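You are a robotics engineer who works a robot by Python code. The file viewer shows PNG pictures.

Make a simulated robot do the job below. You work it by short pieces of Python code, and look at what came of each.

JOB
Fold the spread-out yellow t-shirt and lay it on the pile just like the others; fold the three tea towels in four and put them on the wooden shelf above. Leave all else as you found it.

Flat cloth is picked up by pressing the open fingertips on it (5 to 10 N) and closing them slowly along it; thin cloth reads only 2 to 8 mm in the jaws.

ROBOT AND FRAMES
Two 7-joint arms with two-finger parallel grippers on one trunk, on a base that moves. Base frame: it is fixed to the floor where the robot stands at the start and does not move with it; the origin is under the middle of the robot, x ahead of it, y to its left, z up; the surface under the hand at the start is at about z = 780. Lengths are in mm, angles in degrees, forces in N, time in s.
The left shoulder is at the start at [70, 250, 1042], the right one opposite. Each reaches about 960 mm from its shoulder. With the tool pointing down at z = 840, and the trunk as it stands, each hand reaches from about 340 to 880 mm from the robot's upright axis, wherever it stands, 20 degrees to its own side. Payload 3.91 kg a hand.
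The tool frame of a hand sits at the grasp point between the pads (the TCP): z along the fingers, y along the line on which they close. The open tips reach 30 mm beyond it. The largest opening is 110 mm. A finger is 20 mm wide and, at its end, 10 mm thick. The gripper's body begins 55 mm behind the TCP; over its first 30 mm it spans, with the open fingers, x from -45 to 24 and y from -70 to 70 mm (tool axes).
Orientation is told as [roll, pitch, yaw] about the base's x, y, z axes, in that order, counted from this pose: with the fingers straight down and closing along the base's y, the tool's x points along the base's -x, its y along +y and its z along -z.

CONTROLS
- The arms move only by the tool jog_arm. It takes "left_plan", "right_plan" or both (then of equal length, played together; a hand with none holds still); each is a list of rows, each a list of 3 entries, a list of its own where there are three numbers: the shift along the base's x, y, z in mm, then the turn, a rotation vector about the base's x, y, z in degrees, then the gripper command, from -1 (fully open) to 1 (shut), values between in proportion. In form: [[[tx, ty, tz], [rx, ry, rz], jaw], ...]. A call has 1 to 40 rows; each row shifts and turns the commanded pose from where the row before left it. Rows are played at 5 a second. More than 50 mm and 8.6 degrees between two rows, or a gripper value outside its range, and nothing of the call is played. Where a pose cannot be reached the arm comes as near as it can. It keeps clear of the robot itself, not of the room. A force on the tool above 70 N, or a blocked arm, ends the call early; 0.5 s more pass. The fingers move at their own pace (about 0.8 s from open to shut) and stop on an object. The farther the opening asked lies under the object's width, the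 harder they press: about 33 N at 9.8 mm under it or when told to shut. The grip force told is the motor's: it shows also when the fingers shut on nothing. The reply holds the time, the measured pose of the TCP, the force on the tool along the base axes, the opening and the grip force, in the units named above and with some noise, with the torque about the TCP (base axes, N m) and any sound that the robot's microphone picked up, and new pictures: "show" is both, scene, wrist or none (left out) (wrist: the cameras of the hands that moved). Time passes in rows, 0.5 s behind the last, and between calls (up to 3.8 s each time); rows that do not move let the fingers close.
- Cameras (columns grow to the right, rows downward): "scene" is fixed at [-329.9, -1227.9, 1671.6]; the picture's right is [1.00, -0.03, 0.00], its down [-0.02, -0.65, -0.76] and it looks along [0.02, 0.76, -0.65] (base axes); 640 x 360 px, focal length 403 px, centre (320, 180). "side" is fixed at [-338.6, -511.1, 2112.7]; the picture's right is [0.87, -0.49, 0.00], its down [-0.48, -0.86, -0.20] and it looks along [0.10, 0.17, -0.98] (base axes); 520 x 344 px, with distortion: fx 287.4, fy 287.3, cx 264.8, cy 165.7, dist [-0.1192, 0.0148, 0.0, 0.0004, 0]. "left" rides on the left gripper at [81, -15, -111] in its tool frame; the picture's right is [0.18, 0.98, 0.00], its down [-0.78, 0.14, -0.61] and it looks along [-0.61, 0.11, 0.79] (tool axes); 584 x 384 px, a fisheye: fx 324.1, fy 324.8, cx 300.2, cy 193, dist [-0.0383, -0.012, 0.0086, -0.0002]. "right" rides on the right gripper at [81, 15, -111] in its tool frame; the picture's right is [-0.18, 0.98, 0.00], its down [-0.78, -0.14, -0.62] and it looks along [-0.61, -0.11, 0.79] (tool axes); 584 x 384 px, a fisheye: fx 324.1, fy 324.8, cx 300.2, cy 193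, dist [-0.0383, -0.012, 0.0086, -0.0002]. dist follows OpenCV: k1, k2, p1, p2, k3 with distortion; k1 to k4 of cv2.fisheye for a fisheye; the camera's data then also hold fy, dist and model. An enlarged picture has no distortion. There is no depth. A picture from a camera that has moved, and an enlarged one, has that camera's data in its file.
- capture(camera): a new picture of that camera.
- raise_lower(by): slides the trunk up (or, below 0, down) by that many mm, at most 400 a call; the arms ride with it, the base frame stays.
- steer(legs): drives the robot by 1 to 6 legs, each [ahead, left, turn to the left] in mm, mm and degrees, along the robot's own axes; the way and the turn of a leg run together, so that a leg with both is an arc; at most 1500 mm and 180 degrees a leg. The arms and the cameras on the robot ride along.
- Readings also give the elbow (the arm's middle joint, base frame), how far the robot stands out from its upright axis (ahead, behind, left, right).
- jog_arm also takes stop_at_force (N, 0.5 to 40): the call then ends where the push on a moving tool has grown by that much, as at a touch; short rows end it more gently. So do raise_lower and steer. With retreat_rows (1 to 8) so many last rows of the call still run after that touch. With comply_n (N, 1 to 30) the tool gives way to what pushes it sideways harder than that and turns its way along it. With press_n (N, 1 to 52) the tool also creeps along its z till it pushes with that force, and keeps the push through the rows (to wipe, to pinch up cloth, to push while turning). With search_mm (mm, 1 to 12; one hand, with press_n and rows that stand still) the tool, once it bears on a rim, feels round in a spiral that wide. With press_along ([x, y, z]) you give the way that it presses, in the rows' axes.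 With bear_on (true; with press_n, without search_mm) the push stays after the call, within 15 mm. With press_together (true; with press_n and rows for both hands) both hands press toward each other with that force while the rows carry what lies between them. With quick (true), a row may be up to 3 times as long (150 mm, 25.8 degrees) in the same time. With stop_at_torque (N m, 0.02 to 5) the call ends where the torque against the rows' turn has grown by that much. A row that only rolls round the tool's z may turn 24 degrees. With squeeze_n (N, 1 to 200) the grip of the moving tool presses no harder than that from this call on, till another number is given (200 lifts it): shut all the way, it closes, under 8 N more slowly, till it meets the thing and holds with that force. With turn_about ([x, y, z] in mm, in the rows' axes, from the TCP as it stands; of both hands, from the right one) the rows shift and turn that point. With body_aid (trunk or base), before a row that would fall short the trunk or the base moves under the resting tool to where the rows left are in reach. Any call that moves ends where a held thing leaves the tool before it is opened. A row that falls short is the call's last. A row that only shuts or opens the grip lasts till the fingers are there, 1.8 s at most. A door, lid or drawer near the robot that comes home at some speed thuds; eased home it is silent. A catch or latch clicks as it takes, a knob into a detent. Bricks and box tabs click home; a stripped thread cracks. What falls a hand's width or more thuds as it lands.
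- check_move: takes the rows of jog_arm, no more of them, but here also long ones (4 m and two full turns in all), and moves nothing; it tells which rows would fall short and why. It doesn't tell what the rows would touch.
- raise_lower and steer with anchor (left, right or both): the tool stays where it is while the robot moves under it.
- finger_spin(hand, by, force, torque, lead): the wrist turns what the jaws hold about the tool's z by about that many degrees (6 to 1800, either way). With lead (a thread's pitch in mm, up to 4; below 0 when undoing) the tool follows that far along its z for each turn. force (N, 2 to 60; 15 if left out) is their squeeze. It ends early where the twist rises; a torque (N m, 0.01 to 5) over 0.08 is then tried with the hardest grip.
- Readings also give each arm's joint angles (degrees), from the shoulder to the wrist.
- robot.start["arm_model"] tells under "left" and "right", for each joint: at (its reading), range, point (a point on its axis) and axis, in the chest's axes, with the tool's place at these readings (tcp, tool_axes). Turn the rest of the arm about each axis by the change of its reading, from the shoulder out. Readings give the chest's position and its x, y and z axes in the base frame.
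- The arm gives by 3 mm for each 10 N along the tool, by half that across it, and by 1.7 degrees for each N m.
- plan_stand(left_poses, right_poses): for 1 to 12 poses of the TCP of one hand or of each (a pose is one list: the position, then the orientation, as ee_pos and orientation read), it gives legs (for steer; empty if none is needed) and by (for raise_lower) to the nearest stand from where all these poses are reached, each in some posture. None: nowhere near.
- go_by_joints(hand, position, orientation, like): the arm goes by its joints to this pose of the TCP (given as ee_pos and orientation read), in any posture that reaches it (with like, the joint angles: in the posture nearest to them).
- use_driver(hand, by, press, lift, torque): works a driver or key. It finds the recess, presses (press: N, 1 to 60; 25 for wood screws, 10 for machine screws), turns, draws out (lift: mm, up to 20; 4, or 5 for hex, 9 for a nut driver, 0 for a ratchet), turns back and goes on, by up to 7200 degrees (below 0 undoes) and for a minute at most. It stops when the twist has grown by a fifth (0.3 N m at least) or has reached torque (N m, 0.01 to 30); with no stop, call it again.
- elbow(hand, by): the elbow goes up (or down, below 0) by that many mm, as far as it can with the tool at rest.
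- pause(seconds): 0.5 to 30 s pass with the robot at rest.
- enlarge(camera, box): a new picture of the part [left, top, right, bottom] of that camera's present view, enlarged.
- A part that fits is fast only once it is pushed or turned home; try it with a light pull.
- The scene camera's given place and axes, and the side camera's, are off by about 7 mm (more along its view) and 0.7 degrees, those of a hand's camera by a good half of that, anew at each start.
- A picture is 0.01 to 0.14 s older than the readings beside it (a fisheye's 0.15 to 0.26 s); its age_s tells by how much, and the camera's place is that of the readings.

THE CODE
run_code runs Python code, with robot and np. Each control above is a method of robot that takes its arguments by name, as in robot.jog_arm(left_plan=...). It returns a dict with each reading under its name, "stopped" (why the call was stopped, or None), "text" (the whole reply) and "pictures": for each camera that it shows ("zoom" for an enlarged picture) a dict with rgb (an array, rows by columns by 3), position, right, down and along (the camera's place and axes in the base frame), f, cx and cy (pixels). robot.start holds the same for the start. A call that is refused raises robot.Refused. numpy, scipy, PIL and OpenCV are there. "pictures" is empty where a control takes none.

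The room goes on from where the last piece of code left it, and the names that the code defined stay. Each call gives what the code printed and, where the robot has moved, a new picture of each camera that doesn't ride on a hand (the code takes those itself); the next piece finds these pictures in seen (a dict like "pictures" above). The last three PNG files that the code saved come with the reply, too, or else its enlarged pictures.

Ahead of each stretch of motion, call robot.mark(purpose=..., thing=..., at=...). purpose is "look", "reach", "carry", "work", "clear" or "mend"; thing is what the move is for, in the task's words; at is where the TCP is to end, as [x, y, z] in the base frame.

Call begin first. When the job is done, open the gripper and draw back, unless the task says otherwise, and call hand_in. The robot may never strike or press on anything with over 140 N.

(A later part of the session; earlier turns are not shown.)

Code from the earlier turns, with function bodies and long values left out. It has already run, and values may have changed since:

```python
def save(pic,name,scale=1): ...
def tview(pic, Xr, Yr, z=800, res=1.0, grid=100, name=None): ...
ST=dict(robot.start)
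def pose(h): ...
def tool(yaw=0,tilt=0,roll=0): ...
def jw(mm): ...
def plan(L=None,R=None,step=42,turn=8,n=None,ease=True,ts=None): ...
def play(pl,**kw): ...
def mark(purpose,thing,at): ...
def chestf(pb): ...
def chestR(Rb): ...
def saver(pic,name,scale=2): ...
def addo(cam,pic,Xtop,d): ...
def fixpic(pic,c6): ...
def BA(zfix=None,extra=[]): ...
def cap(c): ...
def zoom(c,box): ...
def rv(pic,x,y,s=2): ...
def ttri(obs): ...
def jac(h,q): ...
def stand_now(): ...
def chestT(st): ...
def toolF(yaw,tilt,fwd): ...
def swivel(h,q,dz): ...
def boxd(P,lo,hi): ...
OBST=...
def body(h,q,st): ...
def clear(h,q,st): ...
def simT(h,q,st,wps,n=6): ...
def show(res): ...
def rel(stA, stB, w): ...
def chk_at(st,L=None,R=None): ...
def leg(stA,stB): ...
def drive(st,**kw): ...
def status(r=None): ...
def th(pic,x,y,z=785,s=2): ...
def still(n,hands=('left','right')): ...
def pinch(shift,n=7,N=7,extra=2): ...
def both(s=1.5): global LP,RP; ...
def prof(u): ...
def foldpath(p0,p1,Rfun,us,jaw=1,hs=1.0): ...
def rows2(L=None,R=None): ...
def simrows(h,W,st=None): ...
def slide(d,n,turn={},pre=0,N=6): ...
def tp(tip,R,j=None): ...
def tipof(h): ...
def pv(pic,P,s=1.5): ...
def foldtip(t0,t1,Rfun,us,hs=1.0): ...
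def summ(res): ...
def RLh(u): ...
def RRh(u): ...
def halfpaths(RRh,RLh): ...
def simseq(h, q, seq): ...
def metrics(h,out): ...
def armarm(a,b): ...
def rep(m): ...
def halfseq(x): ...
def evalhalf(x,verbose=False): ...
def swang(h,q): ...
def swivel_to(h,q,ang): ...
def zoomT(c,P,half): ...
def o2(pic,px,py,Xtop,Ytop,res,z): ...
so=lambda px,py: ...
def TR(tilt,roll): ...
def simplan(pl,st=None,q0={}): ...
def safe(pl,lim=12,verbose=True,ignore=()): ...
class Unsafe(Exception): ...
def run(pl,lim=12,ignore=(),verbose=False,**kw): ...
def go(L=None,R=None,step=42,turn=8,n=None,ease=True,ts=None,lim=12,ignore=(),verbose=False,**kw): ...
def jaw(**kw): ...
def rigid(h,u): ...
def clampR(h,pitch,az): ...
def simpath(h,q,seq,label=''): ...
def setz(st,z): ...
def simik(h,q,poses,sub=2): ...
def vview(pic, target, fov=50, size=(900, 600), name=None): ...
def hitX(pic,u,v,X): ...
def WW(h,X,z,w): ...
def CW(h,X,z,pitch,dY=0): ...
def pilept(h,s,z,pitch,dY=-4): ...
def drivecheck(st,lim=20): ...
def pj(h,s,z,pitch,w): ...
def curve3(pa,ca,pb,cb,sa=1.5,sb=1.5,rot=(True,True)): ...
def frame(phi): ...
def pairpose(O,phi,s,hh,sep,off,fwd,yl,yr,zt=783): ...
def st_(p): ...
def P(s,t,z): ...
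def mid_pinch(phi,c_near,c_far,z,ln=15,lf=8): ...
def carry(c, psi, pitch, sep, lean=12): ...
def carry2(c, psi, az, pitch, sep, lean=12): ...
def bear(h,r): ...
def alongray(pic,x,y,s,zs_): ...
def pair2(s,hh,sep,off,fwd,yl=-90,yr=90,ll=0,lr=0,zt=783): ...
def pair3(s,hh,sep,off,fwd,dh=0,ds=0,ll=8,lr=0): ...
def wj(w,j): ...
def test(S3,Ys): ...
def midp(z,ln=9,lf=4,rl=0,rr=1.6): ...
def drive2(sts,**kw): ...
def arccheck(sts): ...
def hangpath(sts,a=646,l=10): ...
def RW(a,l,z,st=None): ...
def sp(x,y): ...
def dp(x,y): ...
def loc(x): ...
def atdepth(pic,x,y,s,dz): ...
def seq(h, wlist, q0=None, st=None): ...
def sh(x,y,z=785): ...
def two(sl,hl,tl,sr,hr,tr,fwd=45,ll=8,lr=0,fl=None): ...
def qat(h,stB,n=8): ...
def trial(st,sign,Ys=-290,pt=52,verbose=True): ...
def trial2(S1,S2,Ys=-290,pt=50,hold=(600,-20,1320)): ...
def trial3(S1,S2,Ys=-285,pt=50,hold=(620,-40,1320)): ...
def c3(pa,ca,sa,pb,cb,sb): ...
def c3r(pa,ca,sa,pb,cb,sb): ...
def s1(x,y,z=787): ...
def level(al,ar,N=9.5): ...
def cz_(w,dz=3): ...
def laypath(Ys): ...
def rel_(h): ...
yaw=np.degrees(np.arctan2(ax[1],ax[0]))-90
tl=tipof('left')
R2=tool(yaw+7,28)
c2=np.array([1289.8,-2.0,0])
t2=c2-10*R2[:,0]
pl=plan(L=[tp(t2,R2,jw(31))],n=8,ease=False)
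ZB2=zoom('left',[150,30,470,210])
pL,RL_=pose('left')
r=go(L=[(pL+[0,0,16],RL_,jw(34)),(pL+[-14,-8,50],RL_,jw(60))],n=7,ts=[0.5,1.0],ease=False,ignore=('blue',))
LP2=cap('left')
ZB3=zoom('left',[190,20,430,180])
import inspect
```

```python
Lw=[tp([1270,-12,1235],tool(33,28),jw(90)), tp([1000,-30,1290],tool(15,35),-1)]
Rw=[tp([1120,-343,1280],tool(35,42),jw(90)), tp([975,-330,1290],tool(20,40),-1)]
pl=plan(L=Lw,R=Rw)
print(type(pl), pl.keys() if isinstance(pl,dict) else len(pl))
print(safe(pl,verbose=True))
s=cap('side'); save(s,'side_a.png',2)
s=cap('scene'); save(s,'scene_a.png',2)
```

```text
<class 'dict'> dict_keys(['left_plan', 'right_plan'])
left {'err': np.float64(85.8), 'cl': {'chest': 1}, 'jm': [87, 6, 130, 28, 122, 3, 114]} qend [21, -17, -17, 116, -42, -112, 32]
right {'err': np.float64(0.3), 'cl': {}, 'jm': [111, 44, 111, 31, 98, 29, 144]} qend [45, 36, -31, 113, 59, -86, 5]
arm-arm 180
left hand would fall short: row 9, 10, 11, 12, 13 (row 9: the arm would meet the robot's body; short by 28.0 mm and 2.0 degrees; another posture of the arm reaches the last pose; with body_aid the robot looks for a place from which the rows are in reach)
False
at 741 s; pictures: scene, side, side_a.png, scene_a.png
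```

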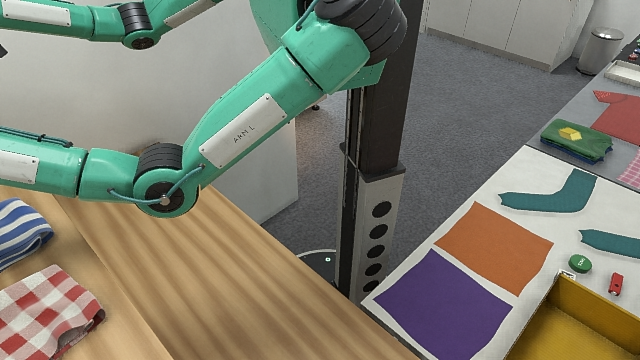

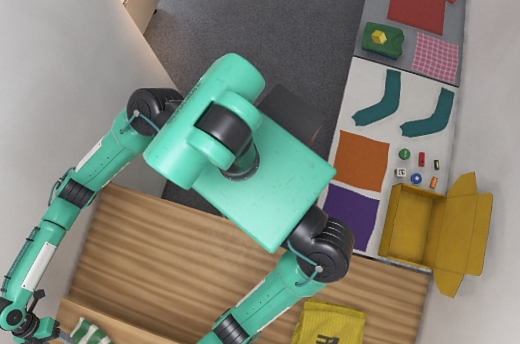

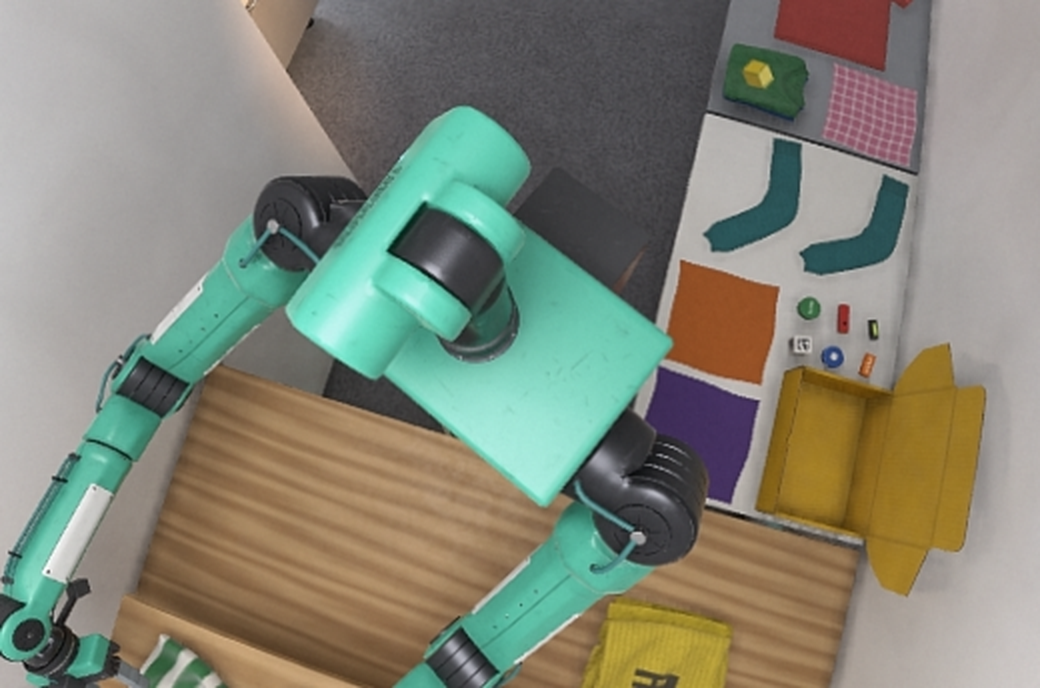

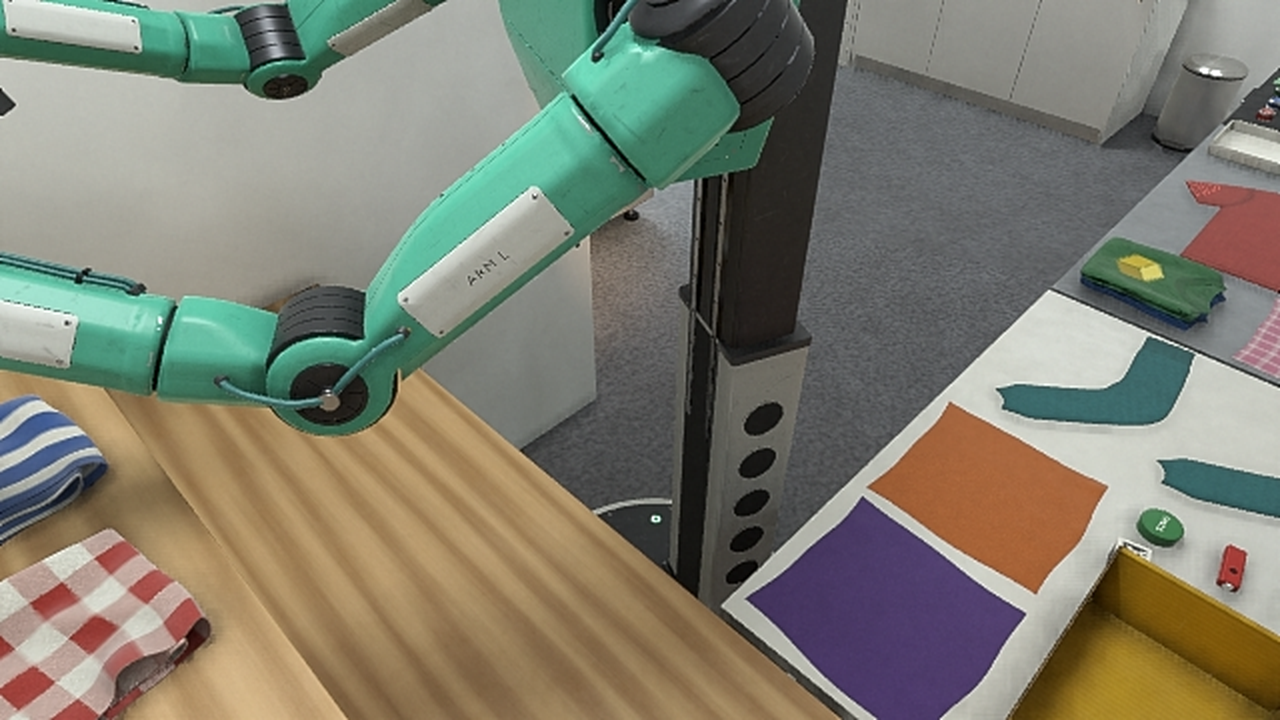

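```python
for lt,ly,lti in [([1110,20,1310],25,40),([1080,60,1310],15,40),([1060,100,1310],5,40),([1100,0,1330],25,45)]:
    Lw=[tp([1268,-10,1235],tool(33,29),jw(90)), tp(lt,tool(ly,lti),-1)]
    Rw=[tp([1120,-343,1280],tool(35,42),jw(90)), tp([1000,-340,1300],tool(25,45),-1)]
    pl=plan(L=Lw,R=Rw)
    print(lt, safe(pl,verbose=True), len(pl['left_plan']))
```

```text
left {'err': np.float64(13.5), 'cl': {}, 'jm': [102, 4, 134, 36, 113, 3, 114]} qend [36, -19, -6, 108, -51, -112, 27]
right {'err': np.float64(0.3), 'cl': {}, 'jm': [111, 45, 111, 36, 98, 34, 145]} qend [46, 35, -29, 108, 63, -81, -4]
arm-arm 215
left hand would fall short: row 8, 9 (row 8: the arm would meet the robot's body; short by 13.0 mm and 1.0 degrees; another posture of the arm reaches the last pose; with body_aid the robot looks for a place from which the rows are in reach)
[1110, 20, 1310] False 9
left {'err': np.float64(20.5), 'cl': {'chest': 38}, 'jm': [97, 5, 133, 24, 119, 4, 114]} qend [31, -18, -4, 120, -45, -111, 14]
right {'err': np.float64(0.3), 'cl': {}, 'jm': [111, 44, 111, 36, 98, 34, 144]} qend [46, 35, -29, 108, 63, -81, -4]
arm-arm 221
left hand would fall short: row 9, 10, 11 (row 9: the arm would meet the robot's body; short by 5.0 mm and 0.0 degrees; another posture of the arm reaches the last pose; with body_aid the robot looks for a place from which the rows are in reach)
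[1080, 60, 1310] False 11
left {'err': np.float64(21.5), 'cl': {'chest': 25}, 'jm': [93, 5, 134, 14, 123, 3, 114]} qend [27, -18, 2, 130, -38, -112, 0]
right {'err': np.float64(0.3), 'cl': {}, 'jm': [111, 44, 111, 36, 98, 34, 144]} qend [46, 35, -29, 108, 63, -81, -4]
arm-arm 221
left hand would fall short: row 10, 11, 12 (row 10: the arm would meet the robot's body; short by 18.0 mm and 2.0 degrees; another posture of the arm reaches the last pose; with body_aid the robot looks for a place from which the rows are in reach)
[1060, 100, 1310] False 12
left {'err': np.float64(13.0), 'cl': {}, 'jm': [102, 4, 134, 36, 110, 3, 114]} qend [36, -19, -11, 108, -54, -112, 29]
right {'err': np.float64(0.3), 'cl': {}, 'jm': [111, 45, 111, 36, 98, 34, 145]} qend [46, 35, -29, 108, 63, -81, -4]
arm-arm 199
left hand would fall short: row 8, 9 (row 8: the arm would meet the robot's body; short by 13.0 mm and 1.0 degrees; another posture of the arm reaches the last pose; with body_aid the robot looks for a place from which the rows are in reach)
[1100, 0, 1330] False 9
at 741 s; pictures: scene, side
```

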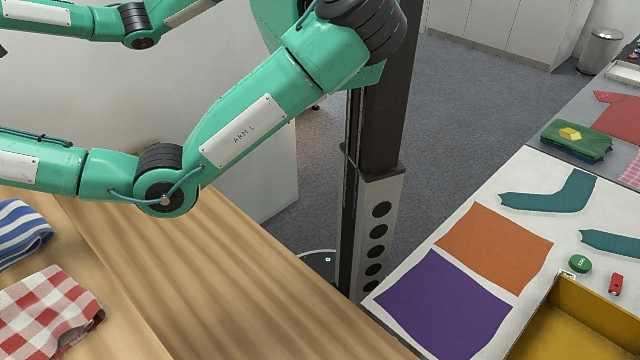

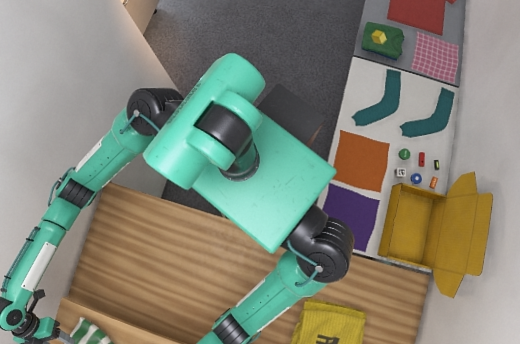

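```python
for lt,ly,lti in [([1130,0,1320],15,58),([1150,-10,1310],25,52),([1120,-20,1320],5,62),([1170,0,1310],25,48)]:
    Lw=[tp([1272,-8,1232],tool(33,32),jw(85)), tp(lt,tool(ly,lti),-1)]
    Rw=[tp([1120,-343,1280],tool(35,42),jw(90)), tp([1010,-340,1310],tool(25,48),-1)]
    pl=plan(L=Lw,R=Rw)
    print(lt, safe(pl,verbose=True), len(pl['left_plan']))
```

```text
left {'err': np.float64(0.1), 'cl': {}, 'jm': [104, 21, 117, 32, 132, 3, 114]} qend [38, 4, -30, 112, -32, -112, 44]
right {'err': np.float64(0.1), 'cl': {}, 'jm': [111, 45, 112, 37, 98, 35, 145]} qend [46, 34, -28, 107, 63, -79, -5]
arm-arm 205
[1130, 0, 1320] True 8
left {'err': np.float64(0.3), 'cl': {}, 'jm': [106, 16, 126, 43, 121, 3, 114]} qend [40, -7, -21, 101, -43, -112, 43]
right {'err': np.float64(0.1), 'cl': {}, 'jm': [111, 45, 112, 37, 98, 35, 145]} qend [46, 34, -28, 107, 63, -79, -5]
arm-arm 183
[1150, -10, 1310] True 7
left {'err': np.float64(0.2), 'cl': {}, 'jm': [102, 21, 114, 28, 137, 8, 114]} qend [36, 8, -33, 116, -27, -106, 44]
right {'err': np.float64(0.1), 'cl': {}, 'jm': [111, 45, 112, 37, 98, 35, 145]} qend [46, 34, -28, 107, 63, -79, -5]
arm-arm 208
[1120, -20, 1320] True 8
left {'err': np.float64(0.2), 'cl': {}, 'jm': [108, 16, 130, 45, 124, 3, 114]} qend [42, -7, -16, 99, -40, -111, 41]
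right {'err': np.float64(0.2), 'cl': {}, 'jm': [111, 45, 112, 37, 98, 35, 145]} qend [46, 34, -28, 107, 63, -79, -5]
arm-arm 207
[1170, 0, 1310] True 6
at 741 s; pictures: scene, side
```

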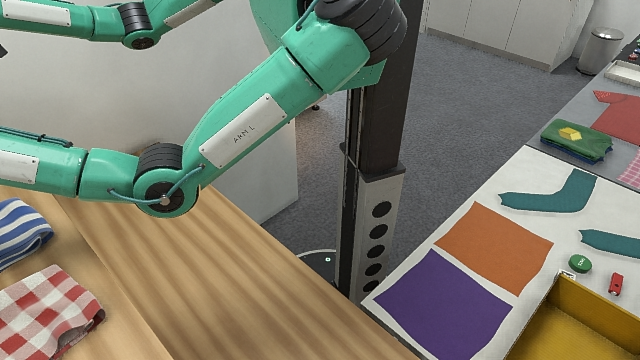

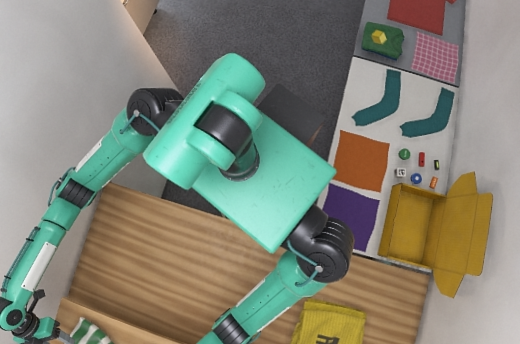

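```python
Lw=[tp([1272,-8,1232],tool(33,32),jw(85)), tp([1120,-20,1320],tool(5,58),-1)]
Rw=[tp([1120,-343,1280],tool(35,42),jw(90)), tp([1010,-340,1310],tool(25,48),-1)]
pl=plan(L=Lw,R=Rw)
ok=safe(pl,verbose=True)
print(ok)
if ok:
    mark('clear','tea towels on the shelf',[1095,-22,1336])
    go(L=Lw,R=Rw)
    status()
    a=cap('left'); save(a,'fin_left.png',2)
    b=cap('right'); save(b,'fin_right.png',2)
```

```text
left {'err': np.float64(0.2), 'cl': {}, 'jm': [104, 21, 116, 28, 140, 6, 114]} qend [38, 6, -31, 116, -24, -109, 42]
right {'err': np.float64(0.1), 'cl': {}, 'jm': [111, 45, 112, 37, 98, 35, 145]} qend [46, 34, -28, 107, 63, -79, -5]
arm-arm 213
True
t 744.2 stand [447.5, 71.7, -22.5, 1471.2]
left p [1094.5  -21.8 1336.2] z [0.85, 0.07, -0.53] y [-0.08, 1.0, -0.0] w 108.6 gf 0.0 F [-1.8 -0.9 -1.8] elb [854, 205, 1164] q [37, 6, -31, 116, -25, -108, 42]
right p [ 989.5 -348.8 1329.7] z [0.67, 0.31, -0.67] y [-0.42, 0.91, -0.0] w 109.2 gf 0.2 F [ 0.3  0.2 -0.8] elb [563, -486, 1249] q [46, 34, -28, 107, 63, -78, -6]
at 744 s; pictures: scene, side, fin_left.png, fin_right.png
```

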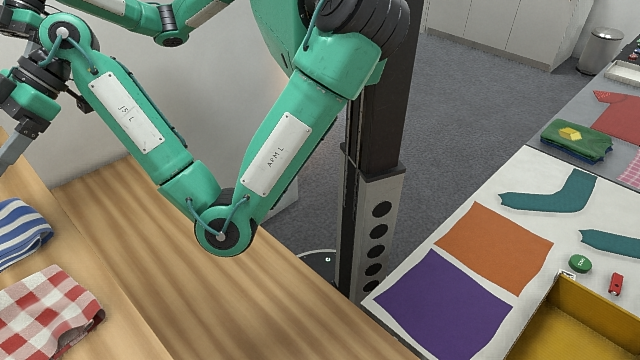

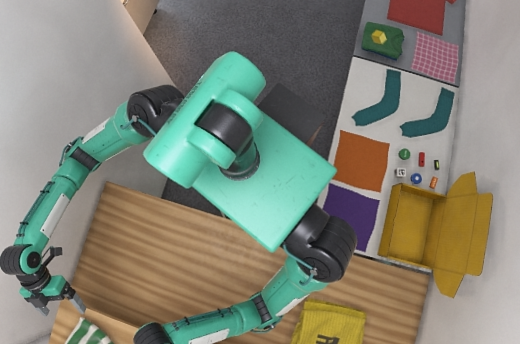

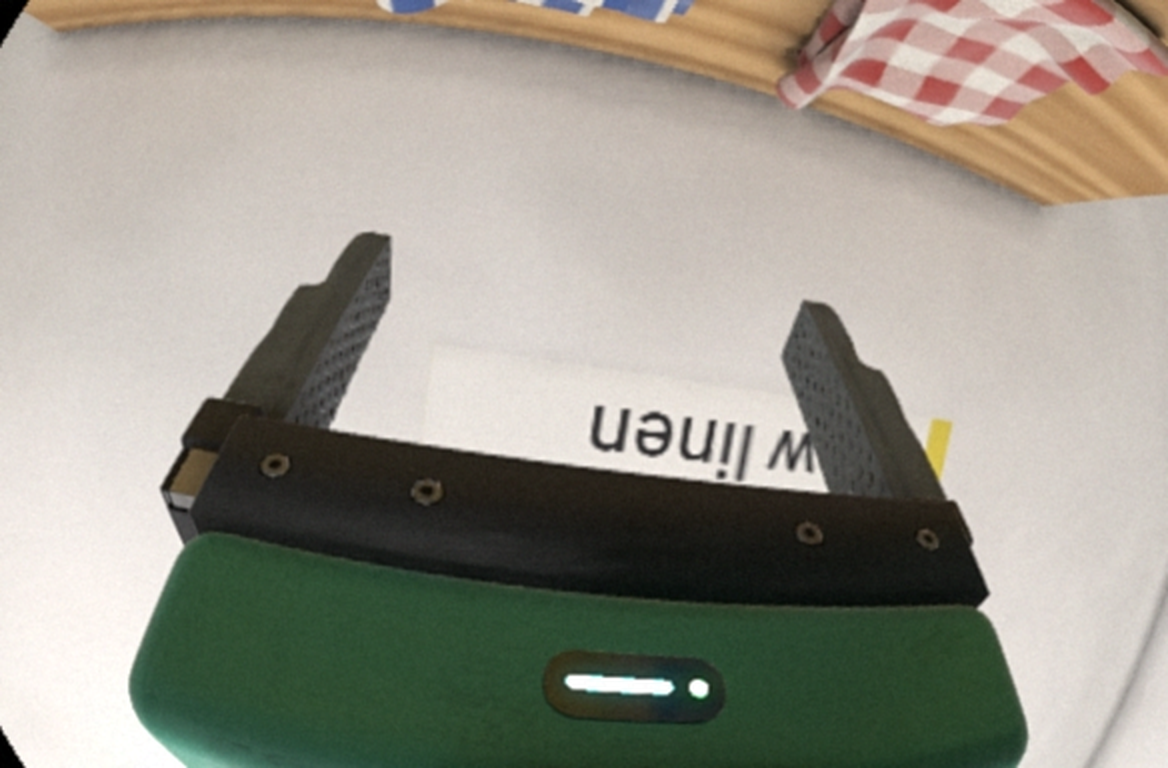

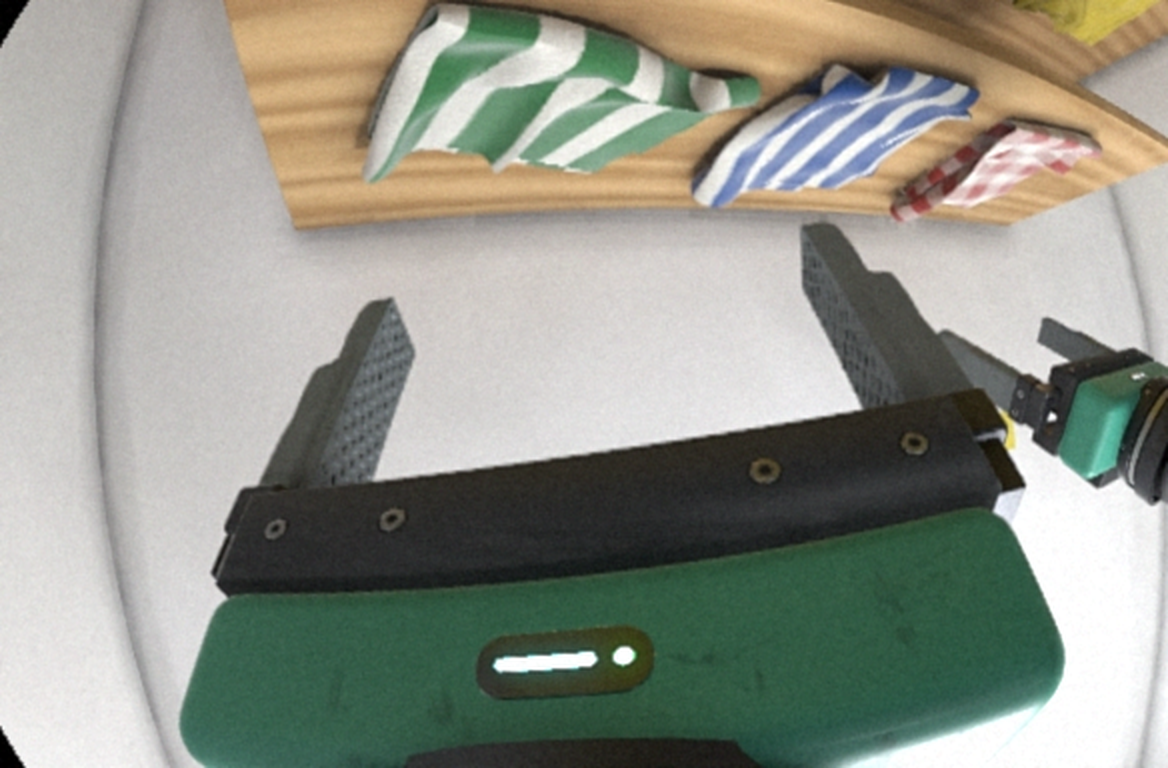

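```python
from PIL import Image
z=zoom('left',[190,150,500,280]); Image.fromarray(z['rgb'][::-1,::-1]).save('sign.png')
z=zoom('right',[160,0,584,130]); Image.fromarray(z['rgb'][::-1,::-1]).save('towels.png')
z=zoom('side',[270,280,400,344]); Image.fromarray(z['rgb']).save('shirt.png')
```

```text
at 744 s; pictures: sign.png, towels.png, shirt.png
```

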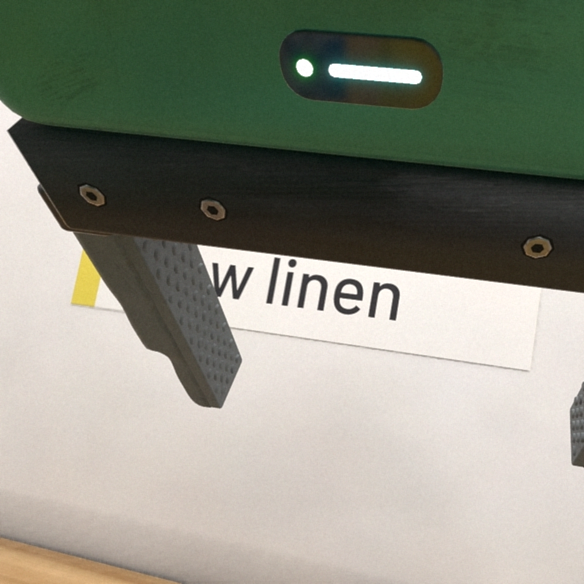

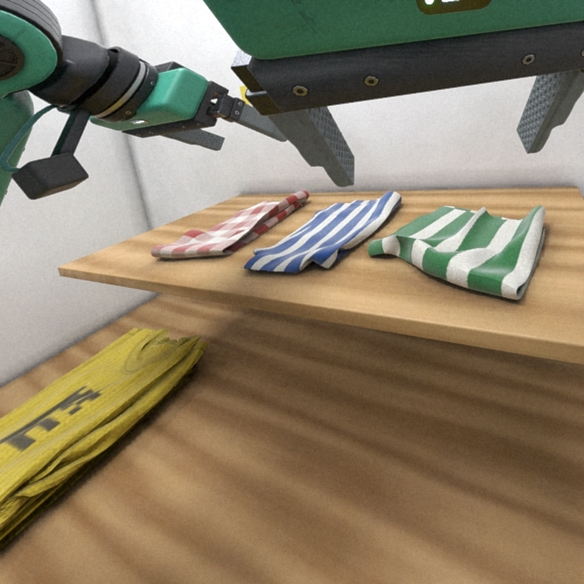

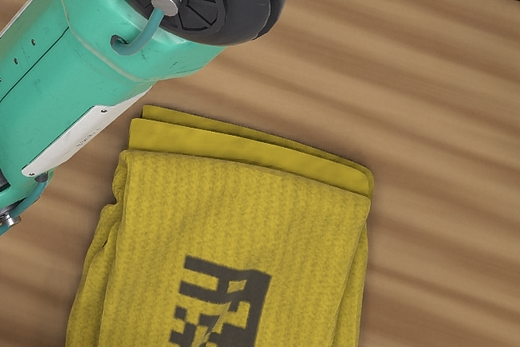

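Request:
hand_in()

```text
Handed in.
```

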